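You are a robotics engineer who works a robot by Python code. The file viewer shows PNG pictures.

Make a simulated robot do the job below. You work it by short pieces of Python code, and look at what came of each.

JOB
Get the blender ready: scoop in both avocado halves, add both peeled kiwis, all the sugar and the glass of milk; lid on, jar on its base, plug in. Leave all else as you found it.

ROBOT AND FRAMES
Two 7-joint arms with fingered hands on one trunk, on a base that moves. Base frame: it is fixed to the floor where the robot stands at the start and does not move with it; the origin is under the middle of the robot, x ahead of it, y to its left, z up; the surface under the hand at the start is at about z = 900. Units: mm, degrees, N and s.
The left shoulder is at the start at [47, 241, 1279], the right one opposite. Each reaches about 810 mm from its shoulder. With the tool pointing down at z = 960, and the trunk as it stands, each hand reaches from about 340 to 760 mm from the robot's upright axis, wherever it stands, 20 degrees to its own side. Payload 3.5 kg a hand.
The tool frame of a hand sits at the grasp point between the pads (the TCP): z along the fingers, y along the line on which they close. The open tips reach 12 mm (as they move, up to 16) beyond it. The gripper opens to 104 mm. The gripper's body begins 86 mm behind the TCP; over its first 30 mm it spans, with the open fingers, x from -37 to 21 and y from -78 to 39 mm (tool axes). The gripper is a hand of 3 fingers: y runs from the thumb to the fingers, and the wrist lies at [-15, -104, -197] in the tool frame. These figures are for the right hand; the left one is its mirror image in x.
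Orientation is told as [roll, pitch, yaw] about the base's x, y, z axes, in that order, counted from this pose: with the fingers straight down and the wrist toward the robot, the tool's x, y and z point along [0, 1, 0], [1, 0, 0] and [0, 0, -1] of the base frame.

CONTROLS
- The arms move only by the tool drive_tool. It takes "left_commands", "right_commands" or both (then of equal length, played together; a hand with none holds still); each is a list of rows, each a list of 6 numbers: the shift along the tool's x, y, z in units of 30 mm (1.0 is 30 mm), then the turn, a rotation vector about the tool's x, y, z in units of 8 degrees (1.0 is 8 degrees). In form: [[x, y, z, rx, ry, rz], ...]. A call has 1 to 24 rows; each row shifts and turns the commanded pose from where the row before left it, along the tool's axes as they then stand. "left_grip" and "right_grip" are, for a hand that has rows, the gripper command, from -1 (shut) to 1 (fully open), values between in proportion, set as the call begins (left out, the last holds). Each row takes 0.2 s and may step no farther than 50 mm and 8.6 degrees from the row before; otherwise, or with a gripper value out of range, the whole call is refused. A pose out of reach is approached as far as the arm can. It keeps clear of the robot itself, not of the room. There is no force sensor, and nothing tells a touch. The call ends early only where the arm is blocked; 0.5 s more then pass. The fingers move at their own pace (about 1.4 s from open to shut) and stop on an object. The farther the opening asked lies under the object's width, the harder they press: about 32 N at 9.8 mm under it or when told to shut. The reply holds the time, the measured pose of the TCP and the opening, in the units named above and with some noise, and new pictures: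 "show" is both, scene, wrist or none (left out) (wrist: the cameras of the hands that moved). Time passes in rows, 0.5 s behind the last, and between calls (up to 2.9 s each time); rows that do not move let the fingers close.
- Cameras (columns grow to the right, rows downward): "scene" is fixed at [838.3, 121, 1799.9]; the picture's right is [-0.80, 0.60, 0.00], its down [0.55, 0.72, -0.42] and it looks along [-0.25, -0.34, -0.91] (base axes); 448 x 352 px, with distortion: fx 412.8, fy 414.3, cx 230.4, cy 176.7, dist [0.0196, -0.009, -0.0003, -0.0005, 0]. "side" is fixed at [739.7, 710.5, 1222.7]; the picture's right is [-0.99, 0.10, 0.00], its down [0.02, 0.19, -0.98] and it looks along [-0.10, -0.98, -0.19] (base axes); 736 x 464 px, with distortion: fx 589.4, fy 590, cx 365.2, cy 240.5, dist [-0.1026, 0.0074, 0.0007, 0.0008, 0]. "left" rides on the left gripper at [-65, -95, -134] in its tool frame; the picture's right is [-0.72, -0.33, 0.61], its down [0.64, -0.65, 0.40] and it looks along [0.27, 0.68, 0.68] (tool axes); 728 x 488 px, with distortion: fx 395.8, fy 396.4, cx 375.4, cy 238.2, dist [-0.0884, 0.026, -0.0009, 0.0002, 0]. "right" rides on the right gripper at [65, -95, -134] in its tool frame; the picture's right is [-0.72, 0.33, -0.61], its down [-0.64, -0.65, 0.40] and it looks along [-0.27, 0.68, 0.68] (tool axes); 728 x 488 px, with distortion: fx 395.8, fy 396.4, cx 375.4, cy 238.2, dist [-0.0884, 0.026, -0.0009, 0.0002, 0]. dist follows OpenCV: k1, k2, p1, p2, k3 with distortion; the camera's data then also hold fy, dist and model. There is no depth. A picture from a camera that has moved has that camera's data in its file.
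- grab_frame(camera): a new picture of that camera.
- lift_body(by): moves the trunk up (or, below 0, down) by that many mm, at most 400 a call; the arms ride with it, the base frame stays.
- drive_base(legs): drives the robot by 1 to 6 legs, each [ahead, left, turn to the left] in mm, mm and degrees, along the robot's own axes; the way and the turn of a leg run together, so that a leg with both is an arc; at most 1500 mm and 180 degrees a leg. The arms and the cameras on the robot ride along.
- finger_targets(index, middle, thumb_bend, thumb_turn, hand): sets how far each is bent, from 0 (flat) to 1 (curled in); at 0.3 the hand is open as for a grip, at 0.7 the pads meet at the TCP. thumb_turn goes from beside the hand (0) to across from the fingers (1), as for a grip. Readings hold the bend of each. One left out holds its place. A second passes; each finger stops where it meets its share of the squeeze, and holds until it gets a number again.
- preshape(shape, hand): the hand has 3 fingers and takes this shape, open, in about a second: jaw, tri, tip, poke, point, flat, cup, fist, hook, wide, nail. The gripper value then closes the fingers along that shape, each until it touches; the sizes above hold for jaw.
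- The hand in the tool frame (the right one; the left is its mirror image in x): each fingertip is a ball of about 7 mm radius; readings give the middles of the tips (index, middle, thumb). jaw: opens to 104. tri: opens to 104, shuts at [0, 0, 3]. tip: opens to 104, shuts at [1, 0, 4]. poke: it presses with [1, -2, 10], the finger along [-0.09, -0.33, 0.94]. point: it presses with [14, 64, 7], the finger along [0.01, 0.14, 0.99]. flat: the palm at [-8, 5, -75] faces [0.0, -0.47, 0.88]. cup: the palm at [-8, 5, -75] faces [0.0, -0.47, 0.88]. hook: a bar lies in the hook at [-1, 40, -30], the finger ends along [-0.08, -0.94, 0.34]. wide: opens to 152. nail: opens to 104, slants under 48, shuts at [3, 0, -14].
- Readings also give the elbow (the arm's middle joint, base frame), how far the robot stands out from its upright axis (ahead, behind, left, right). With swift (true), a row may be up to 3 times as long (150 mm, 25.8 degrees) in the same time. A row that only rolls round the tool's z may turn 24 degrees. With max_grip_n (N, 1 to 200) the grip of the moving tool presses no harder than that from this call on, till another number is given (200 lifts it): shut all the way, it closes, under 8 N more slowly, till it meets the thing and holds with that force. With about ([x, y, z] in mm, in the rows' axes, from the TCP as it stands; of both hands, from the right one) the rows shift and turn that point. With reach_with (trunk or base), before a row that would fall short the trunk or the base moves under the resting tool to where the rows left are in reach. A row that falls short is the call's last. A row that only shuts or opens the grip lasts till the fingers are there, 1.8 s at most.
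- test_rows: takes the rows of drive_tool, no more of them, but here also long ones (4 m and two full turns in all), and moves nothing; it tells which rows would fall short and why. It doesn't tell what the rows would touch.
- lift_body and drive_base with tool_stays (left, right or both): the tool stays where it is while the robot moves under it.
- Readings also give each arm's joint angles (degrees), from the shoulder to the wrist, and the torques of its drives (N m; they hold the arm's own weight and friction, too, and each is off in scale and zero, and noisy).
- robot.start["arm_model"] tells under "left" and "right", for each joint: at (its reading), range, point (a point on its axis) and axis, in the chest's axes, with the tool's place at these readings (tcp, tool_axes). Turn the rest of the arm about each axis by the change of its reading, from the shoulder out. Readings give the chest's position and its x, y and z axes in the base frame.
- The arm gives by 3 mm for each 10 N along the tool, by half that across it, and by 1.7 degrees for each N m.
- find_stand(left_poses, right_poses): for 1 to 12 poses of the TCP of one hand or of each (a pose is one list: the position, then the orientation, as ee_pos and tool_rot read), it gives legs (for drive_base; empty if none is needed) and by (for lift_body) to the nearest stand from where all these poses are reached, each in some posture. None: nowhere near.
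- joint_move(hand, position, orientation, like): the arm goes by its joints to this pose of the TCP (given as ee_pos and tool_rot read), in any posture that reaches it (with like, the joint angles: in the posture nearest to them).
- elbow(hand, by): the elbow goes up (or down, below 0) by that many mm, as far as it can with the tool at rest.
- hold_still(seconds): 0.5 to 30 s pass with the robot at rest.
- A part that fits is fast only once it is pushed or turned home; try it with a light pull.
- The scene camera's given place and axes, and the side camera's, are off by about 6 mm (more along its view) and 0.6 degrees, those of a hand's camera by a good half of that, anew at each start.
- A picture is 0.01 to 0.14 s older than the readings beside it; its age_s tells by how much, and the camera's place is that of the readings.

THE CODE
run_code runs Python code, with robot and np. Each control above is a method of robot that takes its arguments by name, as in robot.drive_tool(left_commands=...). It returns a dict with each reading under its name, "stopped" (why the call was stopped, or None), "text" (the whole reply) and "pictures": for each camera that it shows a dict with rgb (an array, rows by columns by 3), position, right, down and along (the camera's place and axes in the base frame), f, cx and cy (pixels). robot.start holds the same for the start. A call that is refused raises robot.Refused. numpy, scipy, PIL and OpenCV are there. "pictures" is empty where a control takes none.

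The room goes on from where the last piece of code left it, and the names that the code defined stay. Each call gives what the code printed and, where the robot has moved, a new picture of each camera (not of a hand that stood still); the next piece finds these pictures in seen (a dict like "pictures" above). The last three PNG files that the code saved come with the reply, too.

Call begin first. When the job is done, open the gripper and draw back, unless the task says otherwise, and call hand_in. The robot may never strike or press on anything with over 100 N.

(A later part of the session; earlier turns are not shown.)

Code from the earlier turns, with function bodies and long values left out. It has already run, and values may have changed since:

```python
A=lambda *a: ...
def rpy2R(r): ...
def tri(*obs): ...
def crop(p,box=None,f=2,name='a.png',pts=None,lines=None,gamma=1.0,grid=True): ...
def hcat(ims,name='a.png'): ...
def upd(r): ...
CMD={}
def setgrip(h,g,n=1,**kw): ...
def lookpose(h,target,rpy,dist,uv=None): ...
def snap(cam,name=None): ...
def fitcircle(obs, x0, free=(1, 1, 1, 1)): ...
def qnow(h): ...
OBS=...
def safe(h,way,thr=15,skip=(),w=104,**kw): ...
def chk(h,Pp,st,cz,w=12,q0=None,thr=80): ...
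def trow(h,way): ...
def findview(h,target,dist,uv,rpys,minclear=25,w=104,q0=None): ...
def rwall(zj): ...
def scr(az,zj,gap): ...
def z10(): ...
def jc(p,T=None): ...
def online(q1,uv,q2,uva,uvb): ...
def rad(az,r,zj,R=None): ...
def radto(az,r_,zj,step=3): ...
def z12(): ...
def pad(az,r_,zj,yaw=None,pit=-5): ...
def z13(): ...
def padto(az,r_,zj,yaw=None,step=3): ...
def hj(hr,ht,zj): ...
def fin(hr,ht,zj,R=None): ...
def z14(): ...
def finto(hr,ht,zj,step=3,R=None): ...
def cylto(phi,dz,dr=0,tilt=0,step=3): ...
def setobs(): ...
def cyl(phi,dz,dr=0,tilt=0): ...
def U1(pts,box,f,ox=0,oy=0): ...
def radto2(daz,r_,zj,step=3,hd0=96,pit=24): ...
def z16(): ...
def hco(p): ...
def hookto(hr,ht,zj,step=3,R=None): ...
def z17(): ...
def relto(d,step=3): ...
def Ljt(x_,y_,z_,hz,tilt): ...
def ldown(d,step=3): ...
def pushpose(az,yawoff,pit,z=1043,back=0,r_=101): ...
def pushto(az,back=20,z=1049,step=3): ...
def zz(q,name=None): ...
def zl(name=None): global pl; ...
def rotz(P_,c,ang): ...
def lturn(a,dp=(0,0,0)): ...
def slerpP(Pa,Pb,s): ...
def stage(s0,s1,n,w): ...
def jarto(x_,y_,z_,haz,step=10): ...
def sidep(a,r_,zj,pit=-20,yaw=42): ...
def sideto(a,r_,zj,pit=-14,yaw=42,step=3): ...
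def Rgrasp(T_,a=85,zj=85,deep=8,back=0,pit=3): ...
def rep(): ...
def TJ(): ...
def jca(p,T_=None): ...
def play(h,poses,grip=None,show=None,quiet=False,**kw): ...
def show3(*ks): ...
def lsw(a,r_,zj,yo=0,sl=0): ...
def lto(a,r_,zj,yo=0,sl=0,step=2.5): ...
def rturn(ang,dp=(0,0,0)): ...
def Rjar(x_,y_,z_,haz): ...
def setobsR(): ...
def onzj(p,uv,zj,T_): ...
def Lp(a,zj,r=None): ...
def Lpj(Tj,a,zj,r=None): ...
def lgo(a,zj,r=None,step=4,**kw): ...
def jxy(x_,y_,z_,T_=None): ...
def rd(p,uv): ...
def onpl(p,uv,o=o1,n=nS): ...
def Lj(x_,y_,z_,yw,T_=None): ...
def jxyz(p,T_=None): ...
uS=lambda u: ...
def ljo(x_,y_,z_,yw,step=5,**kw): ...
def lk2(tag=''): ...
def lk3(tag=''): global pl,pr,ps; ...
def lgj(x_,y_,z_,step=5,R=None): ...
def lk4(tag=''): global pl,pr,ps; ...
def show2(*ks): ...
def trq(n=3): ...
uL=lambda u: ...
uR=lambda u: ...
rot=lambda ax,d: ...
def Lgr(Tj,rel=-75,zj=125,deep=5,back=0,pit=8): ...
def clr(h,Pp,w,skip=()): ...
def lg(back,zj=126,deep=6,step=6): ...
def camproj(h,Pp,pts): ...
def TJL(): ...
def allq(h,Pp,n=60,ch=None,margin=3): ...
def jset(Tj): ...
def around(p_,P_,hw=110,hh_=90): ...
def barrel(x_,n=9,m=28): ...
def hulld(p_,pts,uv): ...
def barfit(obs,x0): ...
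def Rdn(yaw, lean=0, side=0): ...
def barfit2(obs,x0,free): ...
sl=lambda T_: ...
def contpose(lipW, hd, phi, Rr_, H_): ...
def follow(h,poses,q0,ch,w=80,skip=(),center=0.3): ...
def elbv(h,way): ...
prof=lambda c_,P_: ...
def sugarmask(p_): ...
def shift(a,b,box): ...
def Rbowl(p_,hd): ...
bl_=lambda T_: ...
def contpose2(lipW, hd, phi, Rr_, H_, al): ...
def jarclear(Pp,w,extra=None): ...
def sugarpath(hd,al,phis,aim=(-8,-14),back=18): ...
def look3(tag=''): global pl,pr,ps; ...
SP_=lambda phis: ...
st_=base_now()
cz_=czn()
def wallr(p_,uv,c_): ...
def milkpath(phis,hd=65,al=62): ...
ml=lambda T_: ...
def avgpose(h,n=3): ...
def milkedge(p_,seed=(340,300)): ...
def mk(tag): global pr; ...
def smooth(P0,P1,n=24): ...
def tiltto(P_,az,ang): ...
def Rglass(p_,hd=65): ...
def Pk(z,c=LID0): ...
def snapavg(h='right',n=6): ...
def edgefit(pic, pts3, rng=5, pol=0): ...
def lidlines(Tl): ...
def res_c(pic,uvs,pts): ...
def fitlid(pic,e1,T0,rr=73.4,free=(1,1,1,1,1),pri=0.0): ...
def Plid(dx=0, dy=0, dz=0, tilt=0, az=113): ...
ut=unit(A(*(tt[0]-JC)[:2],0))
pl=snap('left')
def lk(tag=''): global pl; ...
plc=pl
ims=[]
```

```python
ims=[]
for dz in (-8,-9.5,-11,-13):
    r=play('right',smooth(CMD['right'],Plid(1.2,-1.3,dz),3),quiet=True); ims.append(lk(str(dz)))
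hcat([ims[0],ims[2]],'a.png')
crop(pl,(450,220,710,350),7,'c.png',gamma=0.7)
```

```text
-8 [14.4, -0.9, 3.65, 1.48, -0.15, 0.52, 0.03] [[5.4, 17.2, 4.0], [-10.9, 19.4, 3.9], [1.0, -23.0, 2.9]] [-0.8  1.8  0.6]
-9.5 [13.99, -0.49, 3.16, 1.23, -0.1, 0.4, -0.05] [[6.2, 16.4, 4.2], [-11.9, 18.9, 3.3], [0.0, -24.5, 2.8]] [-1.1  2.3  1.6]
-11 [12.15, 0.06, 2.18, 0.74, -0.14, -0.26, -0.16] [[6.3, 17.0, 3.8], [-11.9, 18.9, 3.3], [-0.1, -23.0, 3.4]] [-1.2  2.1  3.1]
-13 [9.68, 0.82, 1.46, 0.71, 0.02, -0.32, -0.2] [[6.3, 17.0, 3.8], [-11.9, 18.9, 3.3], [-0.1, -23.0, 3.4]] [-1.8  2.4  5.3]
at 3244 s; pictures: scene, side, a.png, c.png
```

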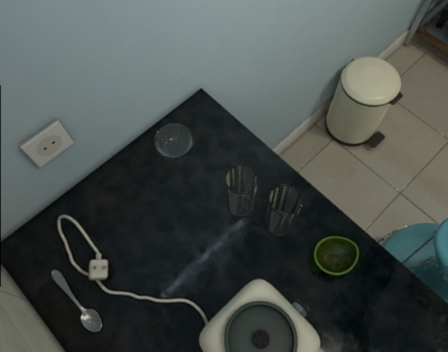

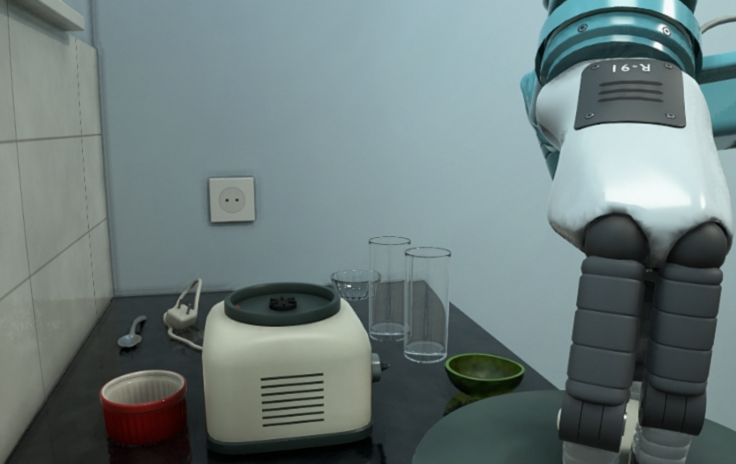

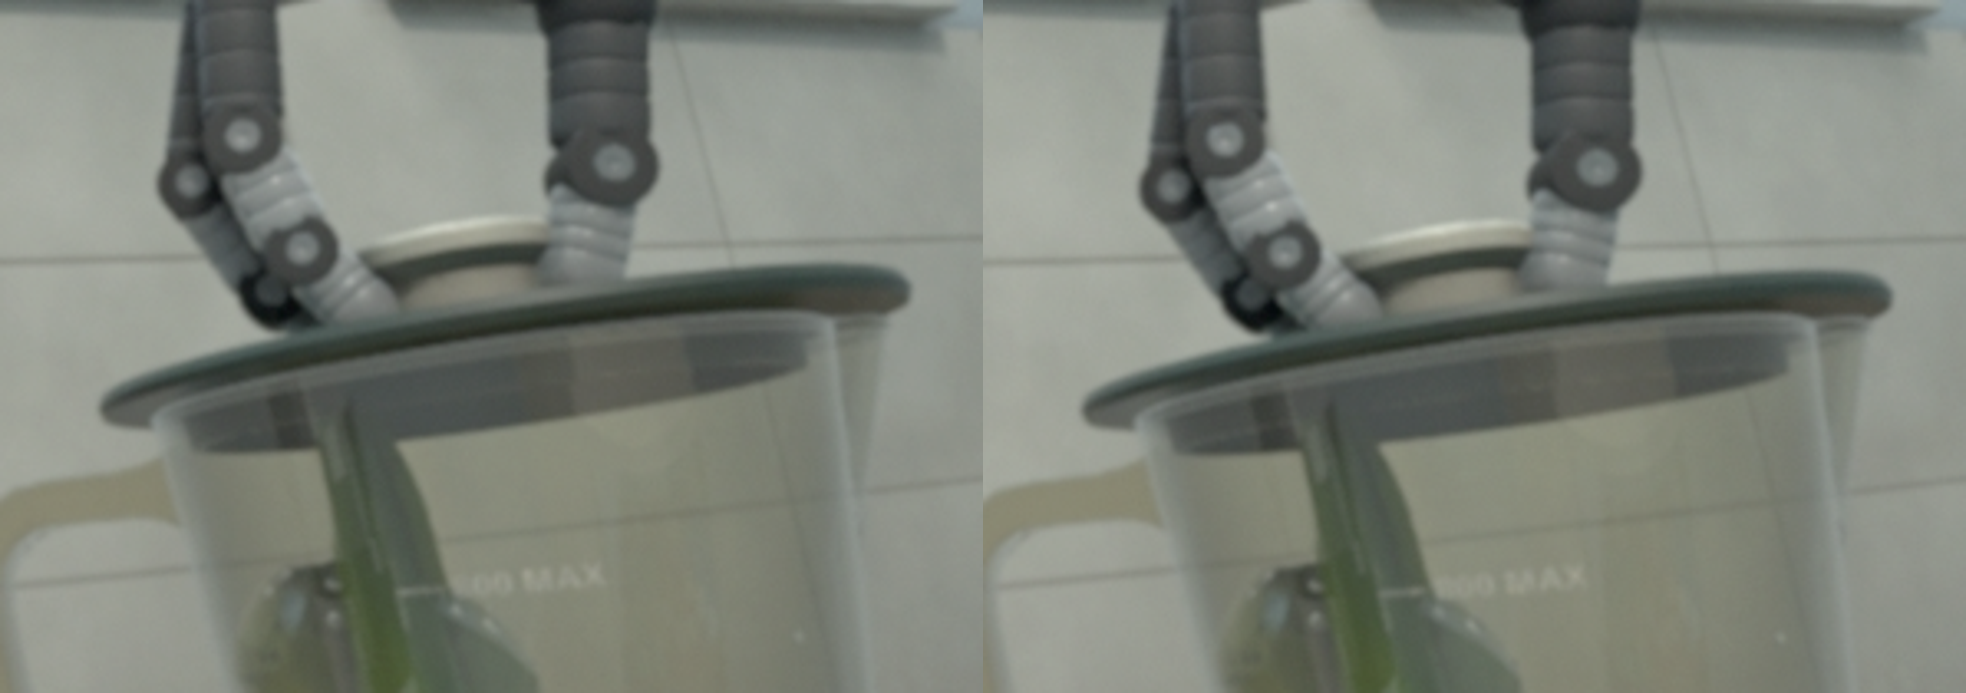

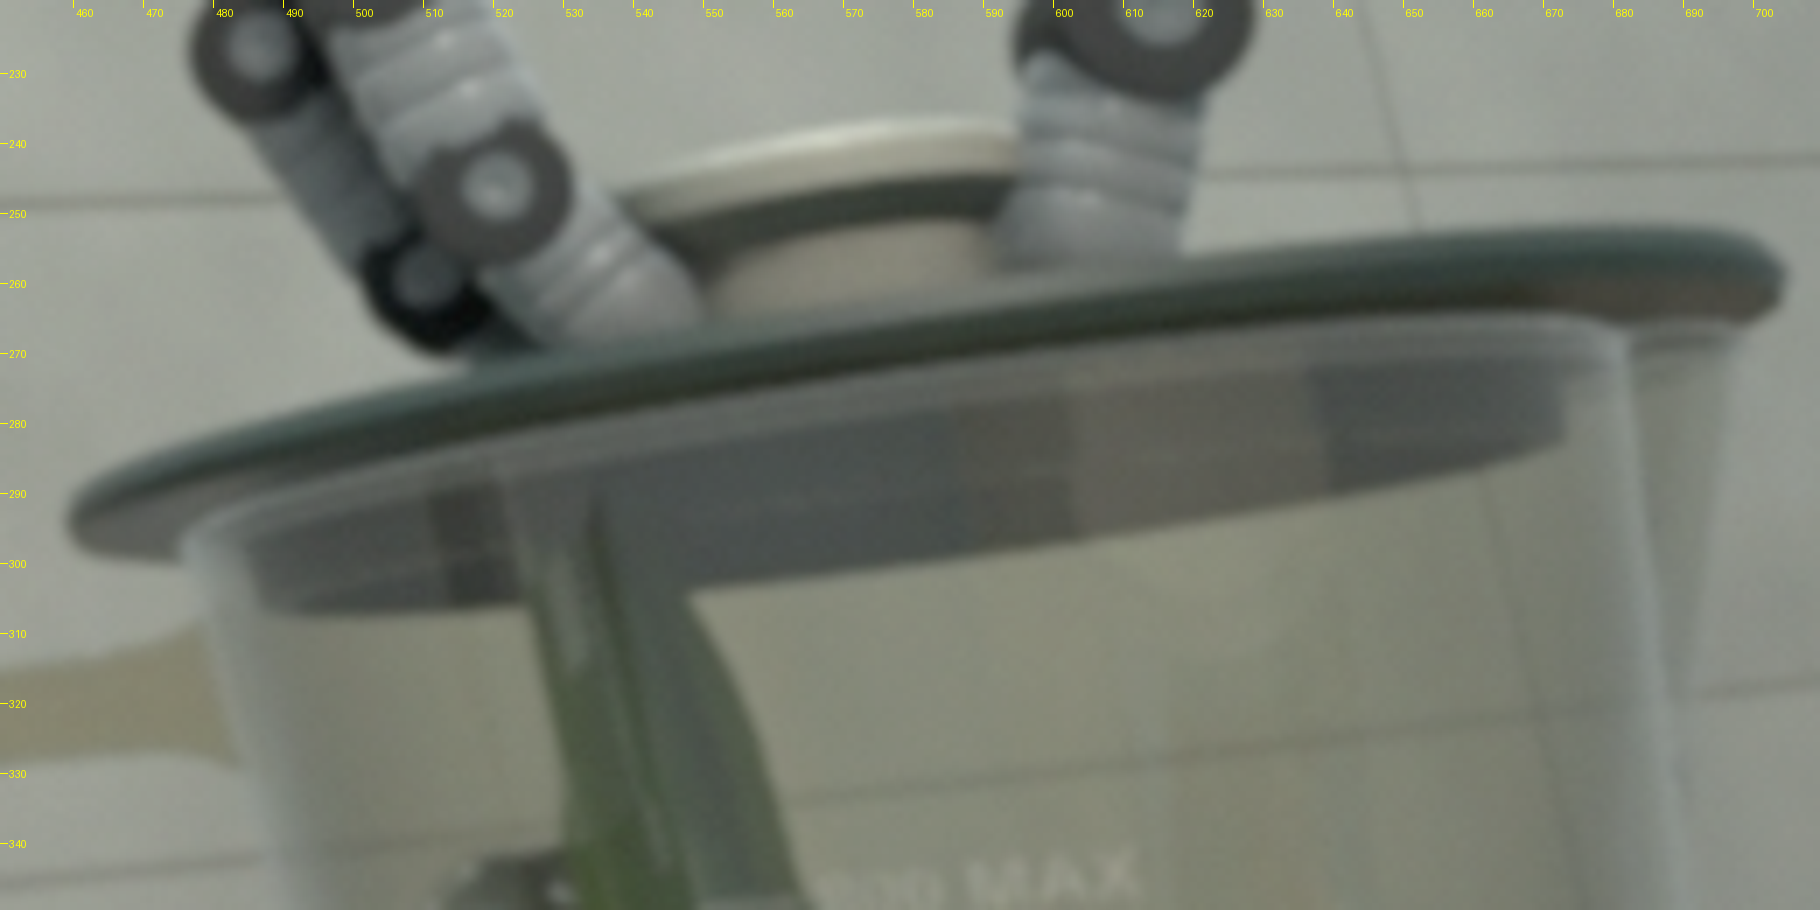

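```python
ims=[]
for dz in (-15,-17.5):
    r=play('right',smooth(CMD['right'],Plid(1.2,-1.3,dz),3),quiet=True); im=lk(str(dz))
ims.append(im)
upd(robot.hold_still(seconds=1))
for dz in (-12,-8,-6,-4.5):
    r=play('right',smooth(CMD['right'],Plid(1.2,-1.3,dz),3),quiet=True); im=lk(str(dz))
ims.append(im)
hcat(ims,'a.png')
crop(pl,(450,220,710,350),7,'c.png',gamma=0.7)
```

```text
-15 [9.59, -0.72, 0.64, 0.61, 0.22, -0.58, -0.22] [[6.3, 16.5, 4.5], [-11.3, 18.7, 2.9], [-0.1, -23.0, 3.4]] [-1.6  2.1  7.3]
-17.5 [6.18, -0.98, -0.99, 0.89, 0.25, -0.67, -0.23] [[6.3, 16.5, 4.5], [-11.3, 18.7, 2.9], [-0.1, -23.0, 3.4]] [-1.7  2.2  9.7]
-12 [10.98, -0.23, 1.7, 2.09, 0.1, -0.24, -0.07] [[6.3, 16.5, 4.5], [-11.3, 18.7, 2.9], [-0.1, -23.0, 3.4]] [-1.6  2.2  4.2]
-8 [14.54, -0.06, 3.59, 2.23, 0.01, 0.12, -0.11] [[6.3, 16.5, 4.5], [-11.3, 18.7, 2.9], [-0.1, -23.0, 3.4]] [-1.6  2.1  0.3]
-6 [17.26, -0.2, 4.71, 1.57, -0.11, 0.32, -0.02] [[5.9, 15.9, 4.6], [-11.3, 18.7, 2.9], [-0.1, -23.0, 3.4]] [-1.9  2.2 -1.6]
-4.5 [18.6, -0.61, 5.56, 2.21, -0.1, 0.86, 0.04] [[5.9, 15.9, 4.6], [-11.3, 18.7, 2.9], [-0.9, -22.6, 2.8]] [-1.6  3.1 -3.8]
at 3254 s; pictures: scene, side, a.png, c.png
```

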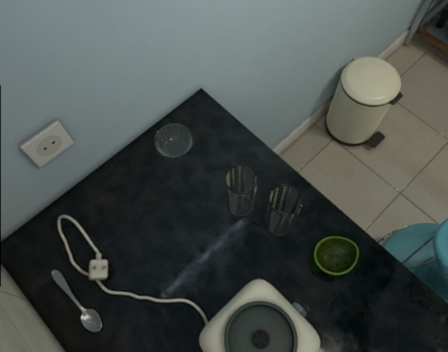

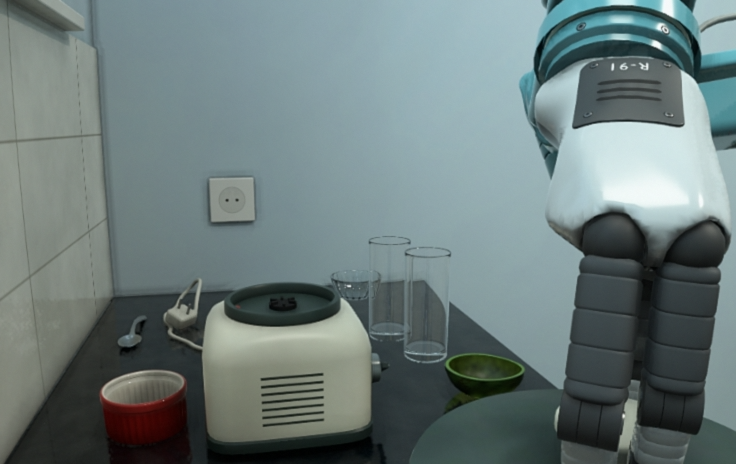

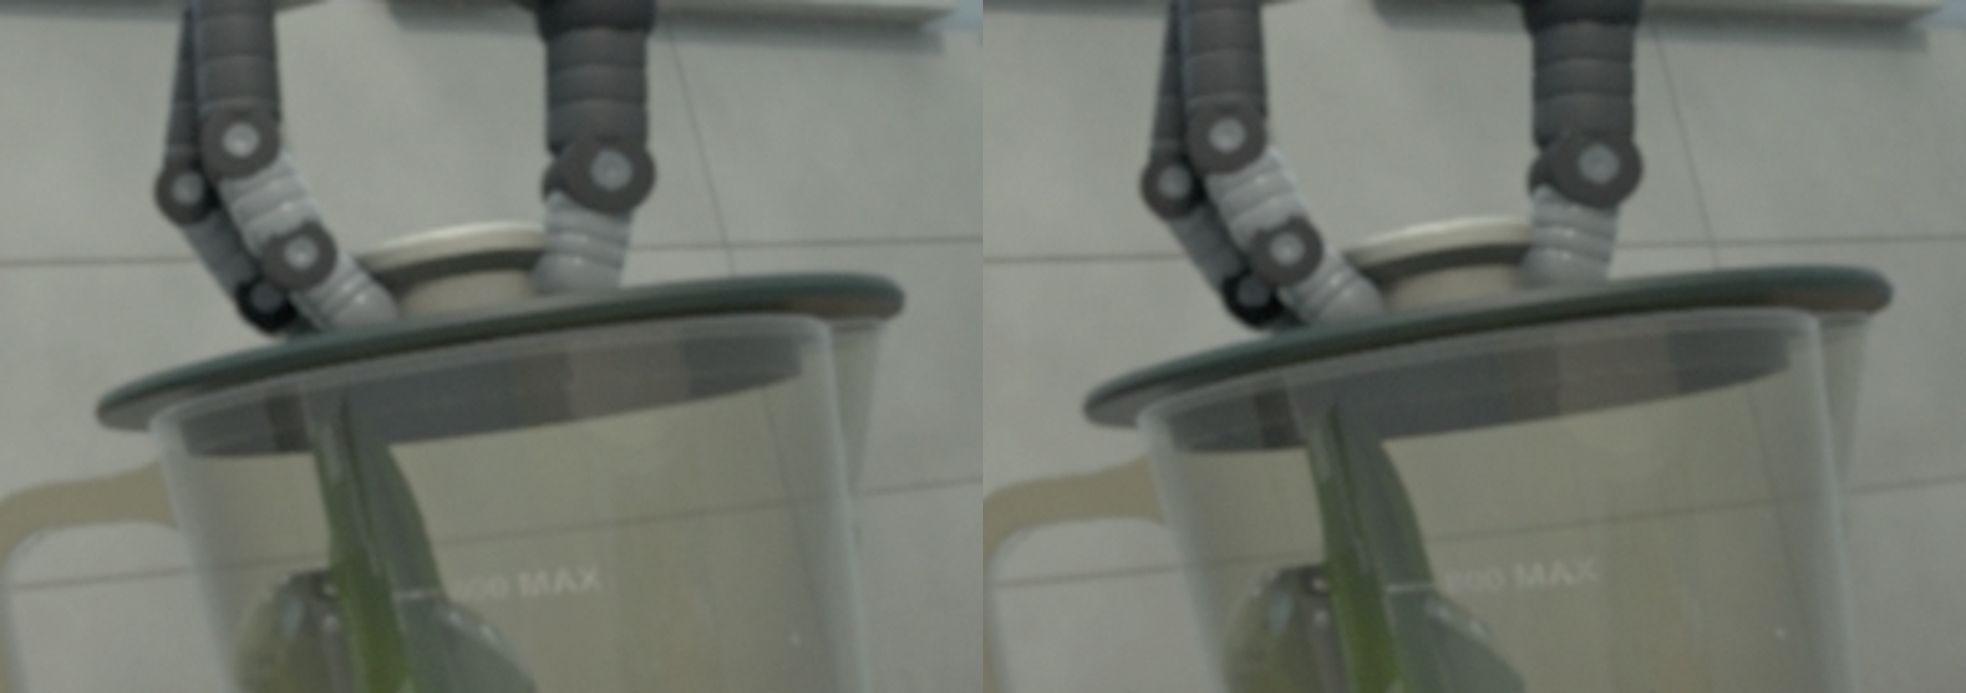

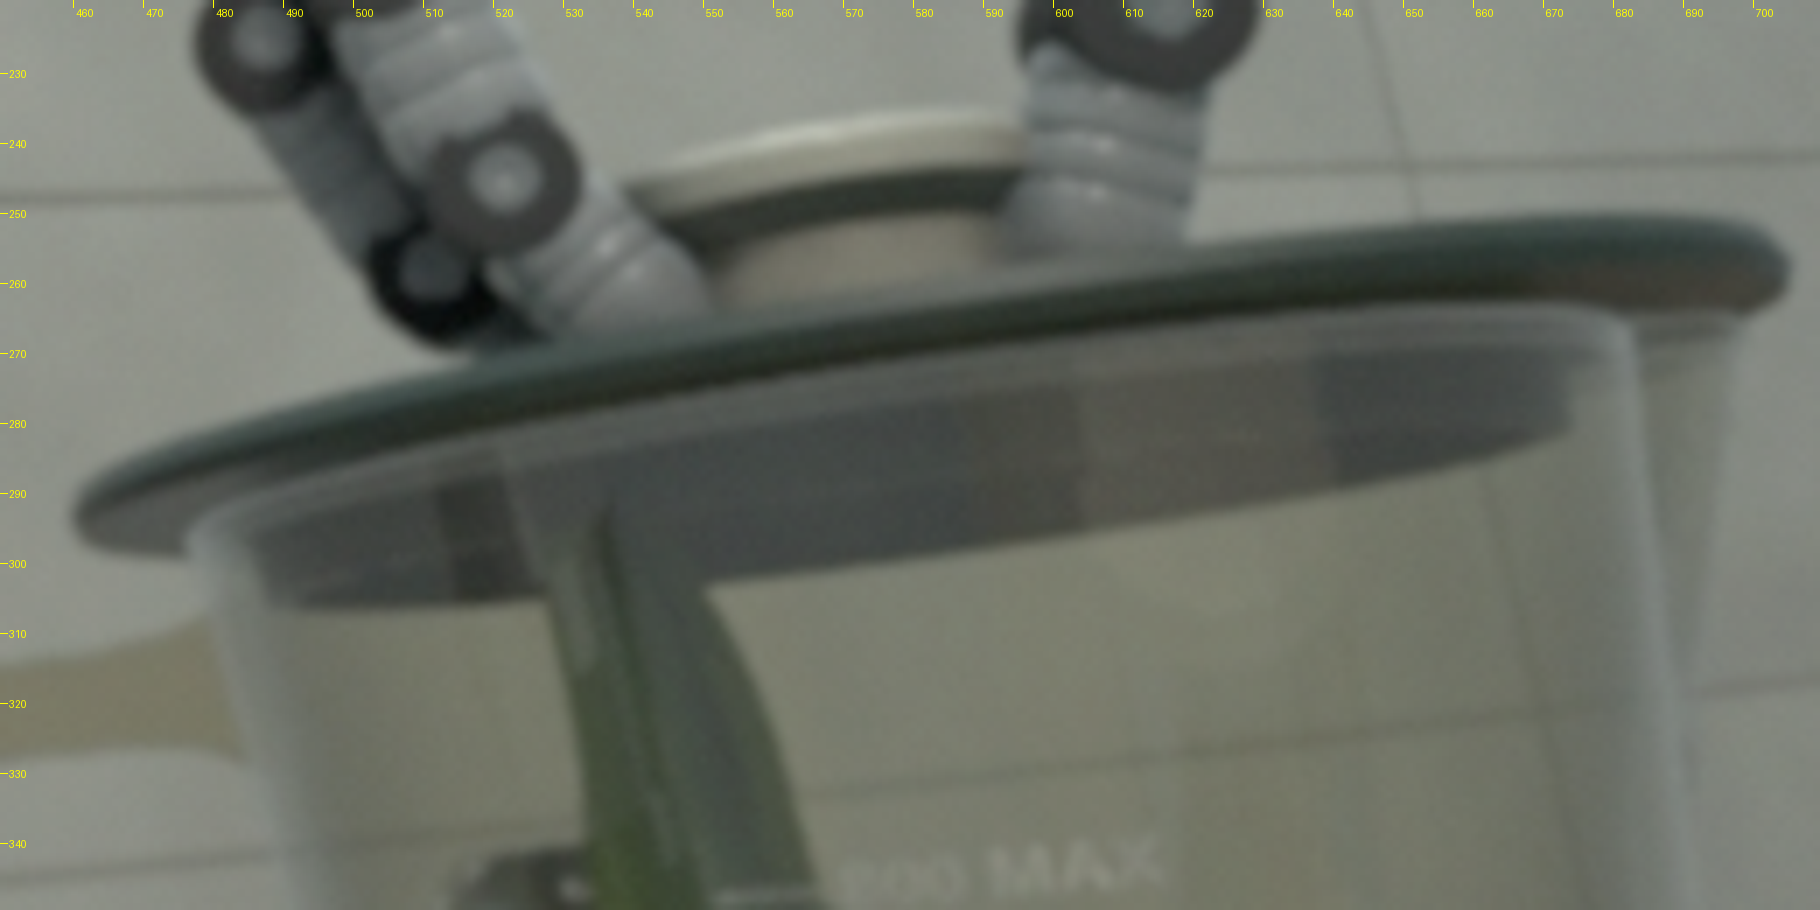

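```python
r=play('right',smooth(CMD['right'],Plid(1.2,-1.3,-15),5),quiet=True); lk('p')
r=play('right',smooth(CMD['right'],Plid(1.2,-1.3,-7.5),4),quiet=True); lk('n')
r=setgrip('right',-1,2,max_grip_n=5)
r=setgrip('right',60/52-1,4); 
r=setgrip('right',80/52-1,2); im1=lk('open')
r=play('right',smooth(CMD['right'],Plid(1.2,-1.3,60),8)); im2=lk('up')
hcat([im1,im2],'a.png')
pr=snap('right')
```

```text
p [10.4, -1.35, 0.51, 0.52, 0.21, 0.07, 0.0] [[5.9, 15.9, 4.6], [-10.7, 19.1, 4.3], [0.7, -23.6, 2.6]] [-1.8  3.1  6.4]
n [15.85, -0.63, 4.14, 1.76, 0.04, 0.41, 0.02] [[5.9, 15.9, 4.6], [-10.7, 19.1, 4.3], [0.7, -23.6, 2.6]] [-1.8  3.  -1.1]
right at [ 627.5  541.8 1108.6] [ 1.   0.2 59.9] w 26.4 err [-1.7   3.2  -0.94] [-0.25  0.18  0.19]
right at [ 627.5  541.9 1108.9] [ 1.   0.2 59.9] w 61.0 err [-1.7   3.3  -0.64] [-0.25  0.18  0.19]
right at [ 627.2  541.8 1108.4] [ 1.   0.2 59.9] w 82.1 err [-2.    3.2  -1.14] [-0.25  0.18  0.19]
open [15.66, -0.88, 4.23, 1.63, 0.04, 0.41, 0.02] [[5.6, 46.7, 3.3], [-11.1, 49.6, 2.2], [-0.4, -47.5, 3.1]] [-2.   3.2 -1.1]
right at [ 629.5  541.9 1175.3] [ 1.   0.2 59.9] w 80.8 err [ 0.3   3.3  -1.74] [-0.25  0.18  0.19]
up [15.79, -0.15, 4.26, 1.57, -0.04, 0.55, 0.02] [[5.6, 46.7, 3.3], [-11.1, 46.7, 3.3], [-0.4, -47.5, 3.1]] [ 0.3  3.3 -1.7]
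at 3266 s; pictures: scene, right, side, a.png
```

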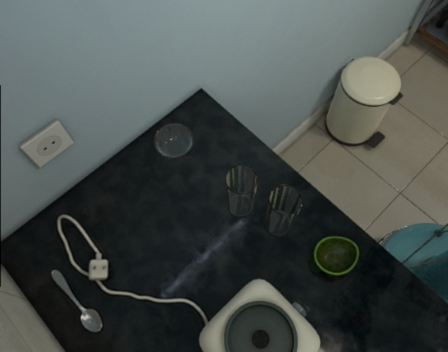

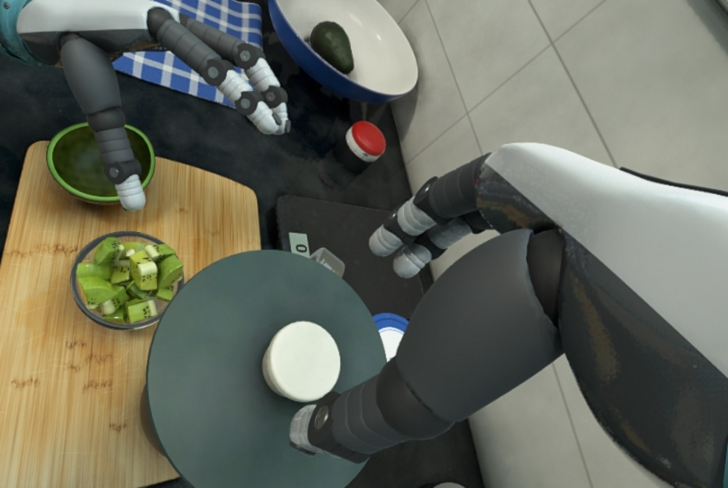

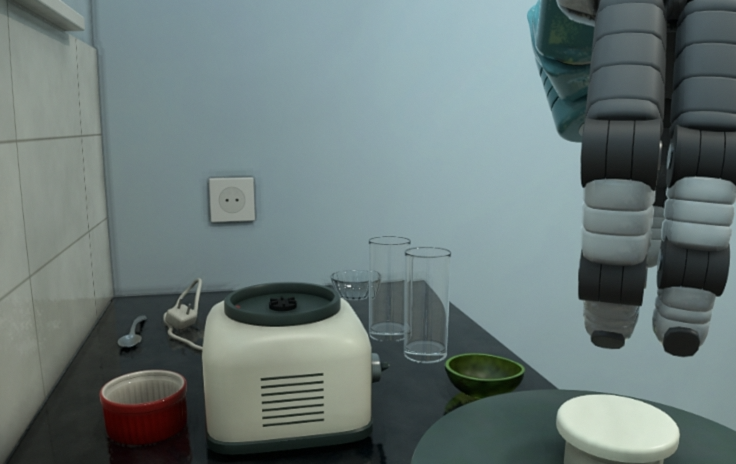

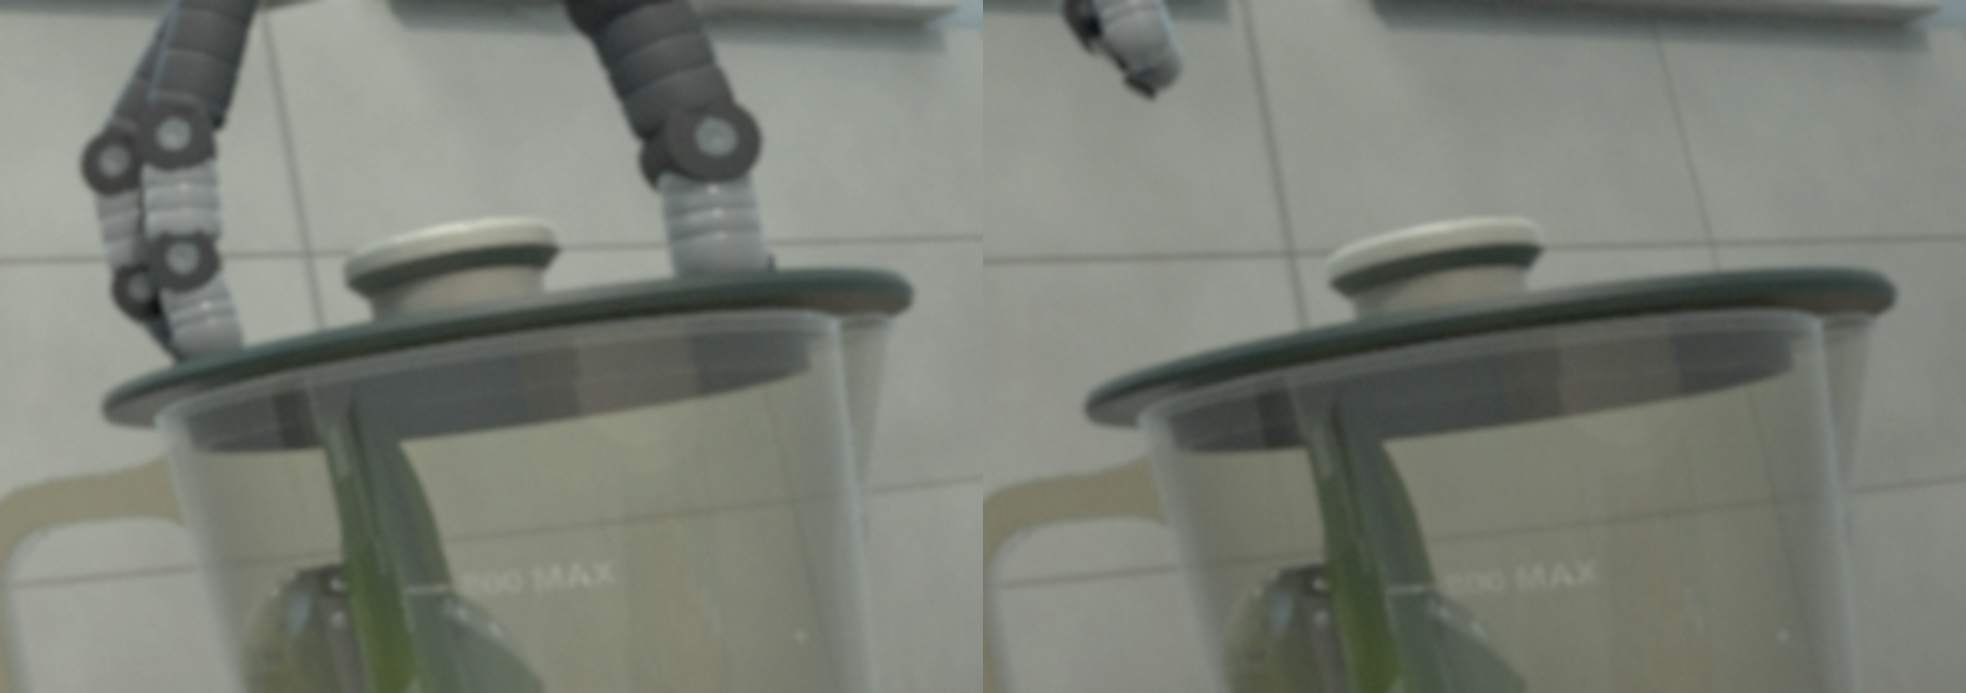

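```python
OBS.pop('lidh',None); OBS['jar']=(631.8,538.3,74,1097); OBS['jknob']=(631.8,538.3,22,1120)
o3=findview('right',(767.3,106.3,1035),[215,240],(235,200),[(0,p_,y_) for p_ in (15,0,-15) for y_ in (-30,0,30,60)],q0=qnow('right'))
```

```text
0 [ 689.   64. 1094.] (0, 0, -30) 240 [74, 71, -58, 106, 50, -97, 76] 28 -26 -54
1 [ 720.   30. 1094.] (0, 0, 0) 240 [69, 78, -53, 95, 64, -72, 36] 28 4 -54
2 [ 765.   17. 1094.] (0, 0, 30) 240 [72, 68, -48, 67, 84, -70, -17] 28 34 -54
3 [ 677.   71. 1080.] (0, -15, -30) 240 [68, 73, -62, 120, 32, -97, 88] 26 -27 -39
4 [ 707.   30. 1080.] (0, -15, 0) 240 [58, 90, -56, 112, 47, -52, 57] 26 3 -39
5 [ 753.   10. 1080.] (0, -15, 30) 240 [56, 82, -47, 82, 100, -42, -19] 26 33 -39
at 3266 s; pictures: none, as the robot has not moved
```

```python
Pb1=lookpose('right',A(767.3,106.3,1035),[0,15,30],260,(235,200)); Pb2=o3[4][0]
print(Pb1[0],chk('right',Pb1,st_,cz_,w=80))
way=[(A(660,400,1190),Rdn(50)),(A(740,150,1170),rpy2R([0,10,35])),Pb1]
print(trow('right',way+[(A(720,40,1130),rpy2R([0,0,10])),Pb2])[:200])
safe('right',way,thr=15,w=80)
pb1=snap('right'); crop(pb1,(90,60,400,340),4.5,'a.png',gamma=0.7)
safe('right',[(A(720,40,1130),rpy2R([0,0,10])),Pb2],thr=15,w=80)
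pb2=snap('right'); crop(pb2,(90,60,400,340),4.5,'b.png',gamma=0.7)
```

```text
[ 773.51   21.05 1122.97] ([92, 51, -55, 40, 72, -89, -25], 0.0, {'base': (45, 'hand8')})
every row is in reach
right fingertips at the last pose, as now bent (base frame): [[753.0, 39.0, 1090.0], [753.0, 22.0, 1090.0], [661.0, 32.0, 1066.0]]
right at [ 775.3   24.3 1123.2] [ 0.1 15.3 30.2] w 80.8 err [1.79 3.25 0.23] [-0.07  0.31  0.17]
right at [ 705.7   34.4 1081.3] [ -0.3 -15.    0.3] w 80.8 err [-0.95  4.12  1.23] [-0.29 -0.    0.22]
at 3278 s; pictures: scene, right, side, a.png, b.png
```

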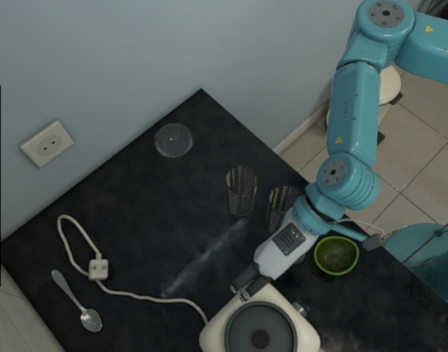

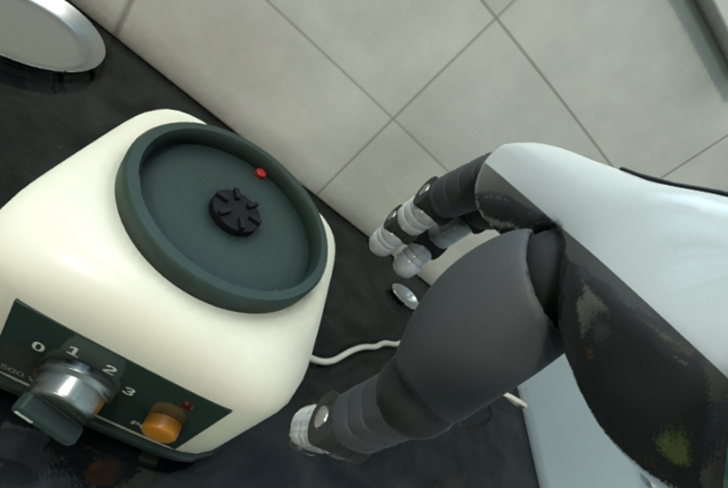

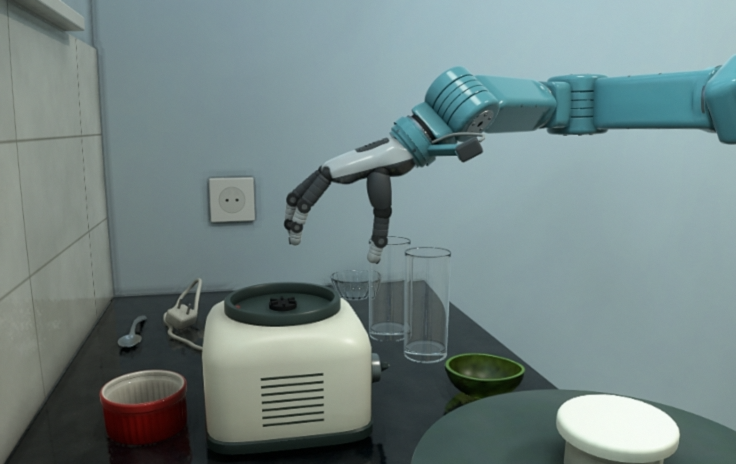

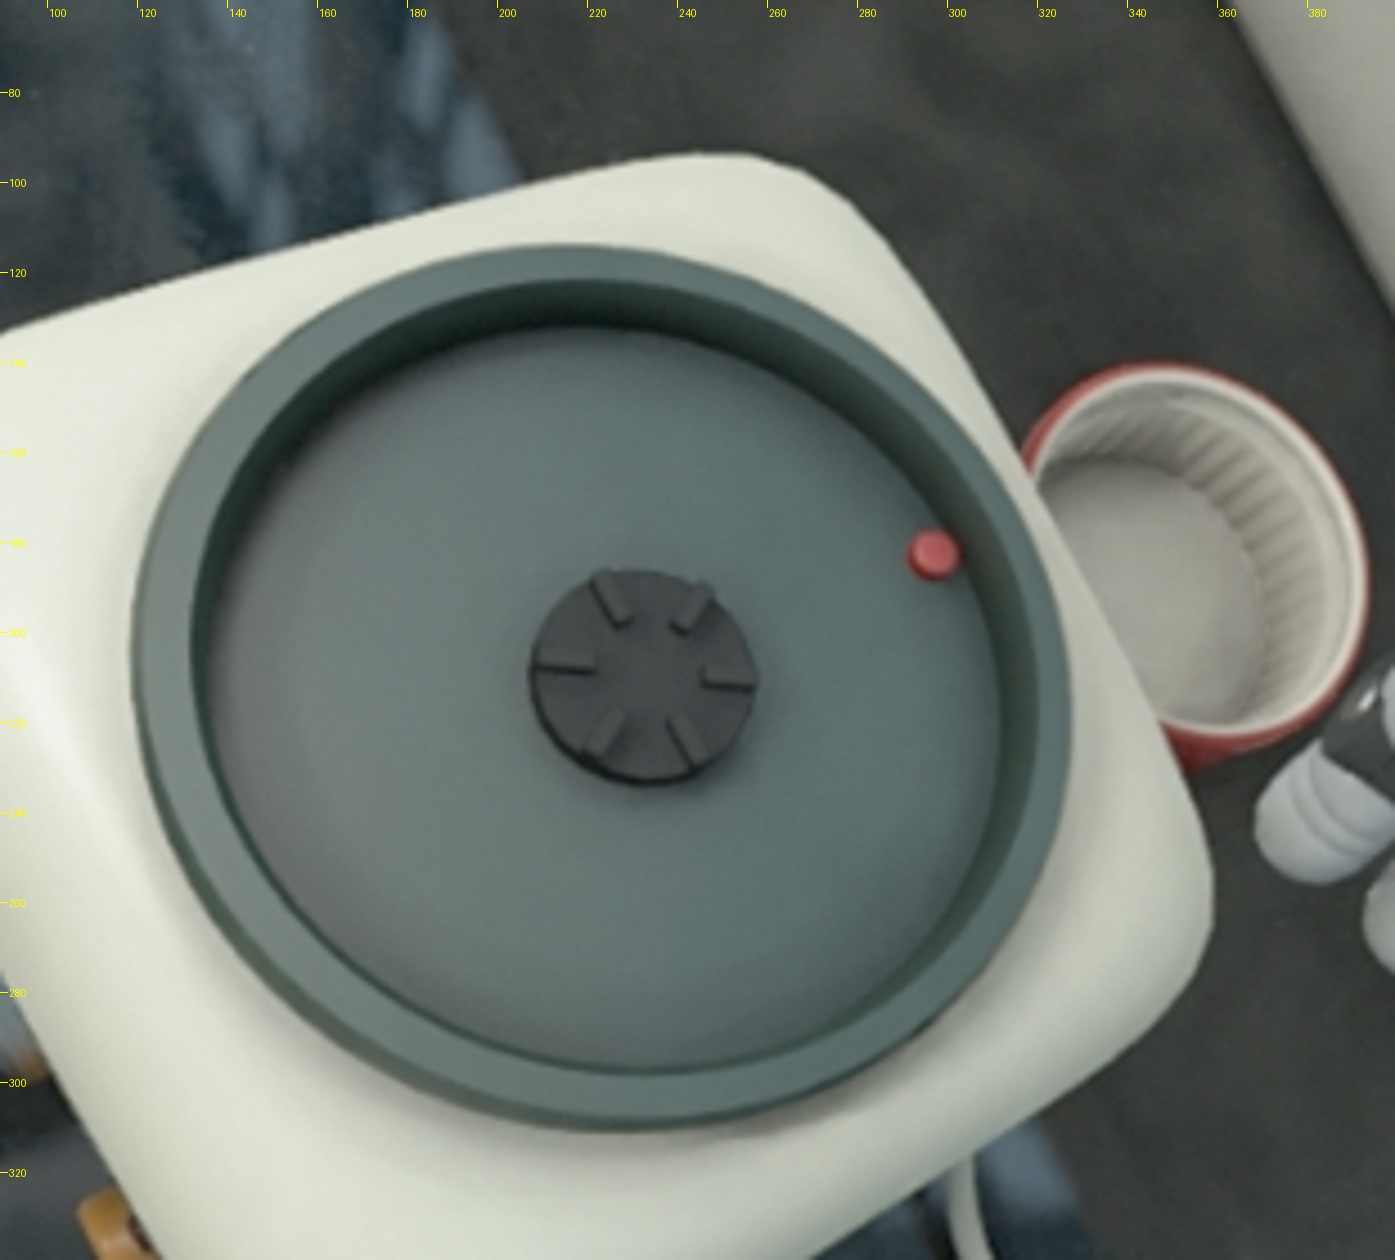

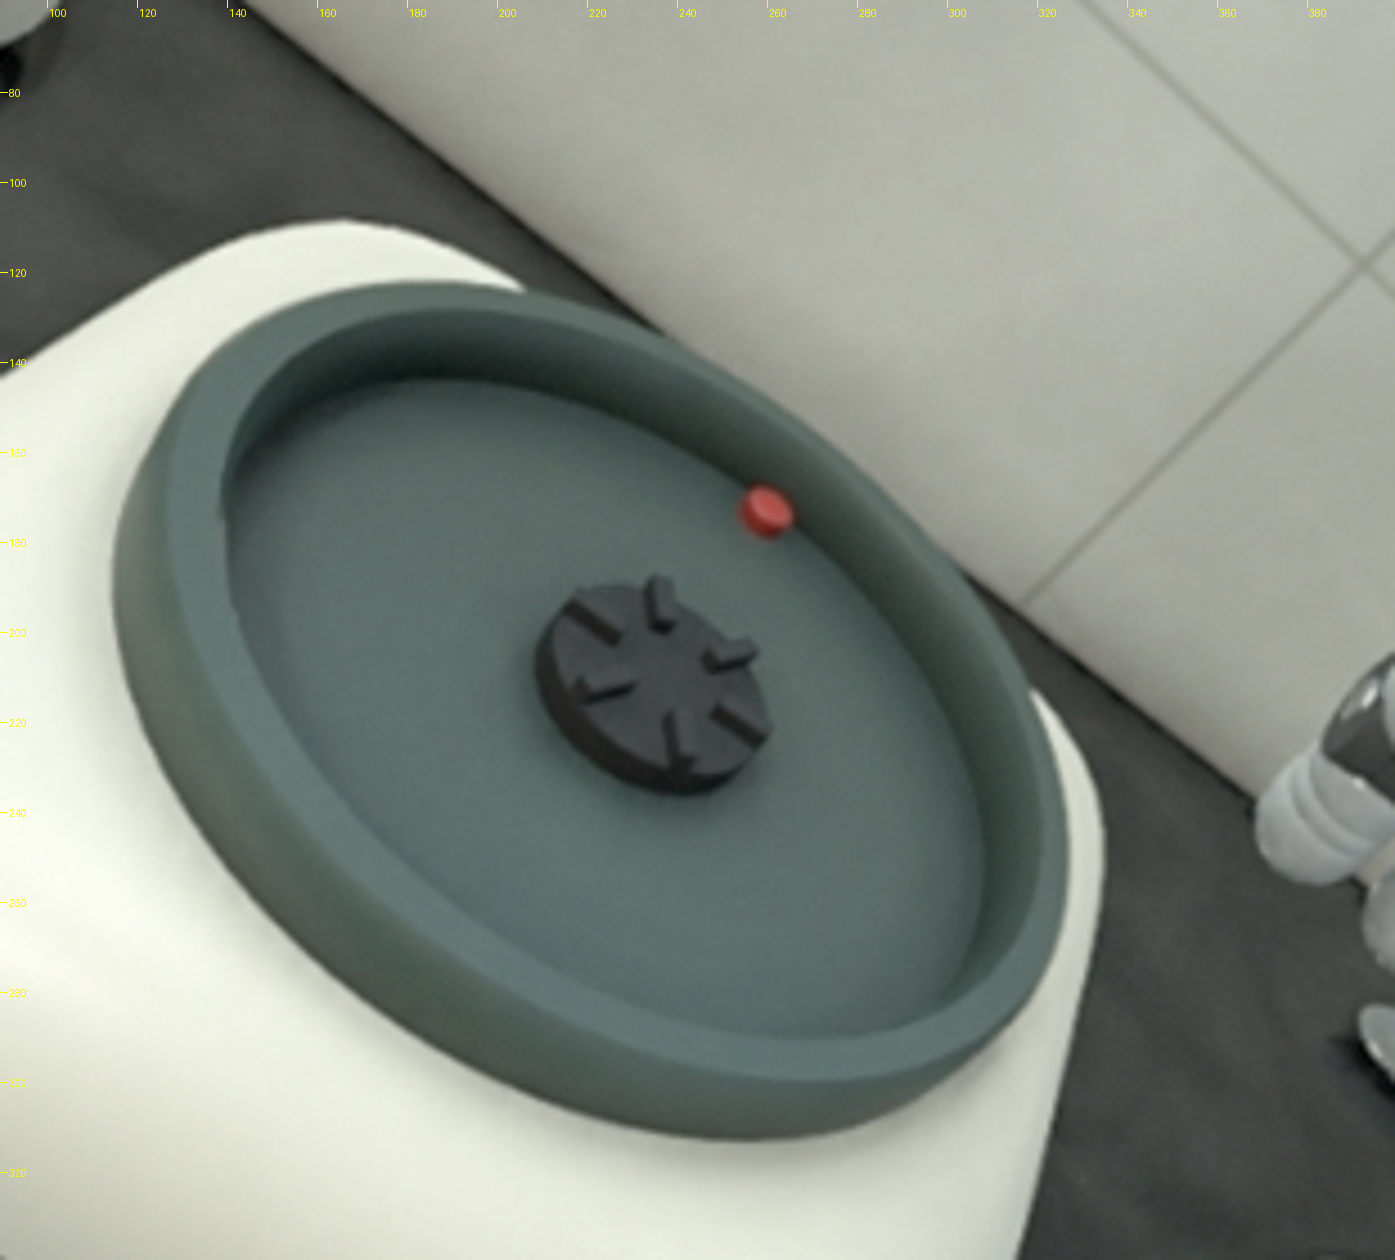

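```python
bx=(90,60,400,340)
i1=U1([(590,279),(420,310),(280,415),(200,570),(198,730),(270,890),(420,1020),(650,1074),(850,1020),(990,880),(1038,700),(985,510),(860,375),(720,298)],bx,4.5)
i2=U1([(450,310),(330,335),(250,410),(222,500),(240,640),(320,790),(480,940),(650,1015),(820,1038),(960,1000),(1030,910),(1035,780),(960,620),(820,460),(650,360)],bx,4.5)
f1=U1([(600,326),(440,355),(310,440),(760,370),(900,480),(985,630),(998,760),(960,890)],bx,4.5)
f2=U1([(450,378),(330,398),(250,455),(600,405),(720,470),(850,570),(945,700),(982,840),(965,960)],bx,4.5)
ci=fitcircle([(pb1,i1),(pb2,i2)],(767.3,106.3,1043,53))
cf=fitcircle([(pb1,f1),(pb2,f2)],(767.3,106.3,1030,53))
cf2=fitcircle([(pb1,f1),(pb2,f2)],(ci[0],ci[1],1030,ci[3]),free=(0,0,1,0))
print(tri((pb1,U1([(935,550)],bx,4.5)[0]),(pb2,U1([(770,508)],bx,4.5)[0])))
crop(pb2,(0,290,240,480),6,'a.png',gamma=0.7,grid=False)
```

```text
circle [ 767.25  106.73 1039.55   55.07] rms px 0.99569460865906
circle [ 767.43  106.4  1029.45   53.05] rms px 0.6629725757046268
circle [ 767.25  106.73 1026.67   55.07] rms px 1.8310238616268173
(array([ 816.13,  113.13, 1031.26]), [0.6, 0.6])
at 3278 s; pictures: a.png
```

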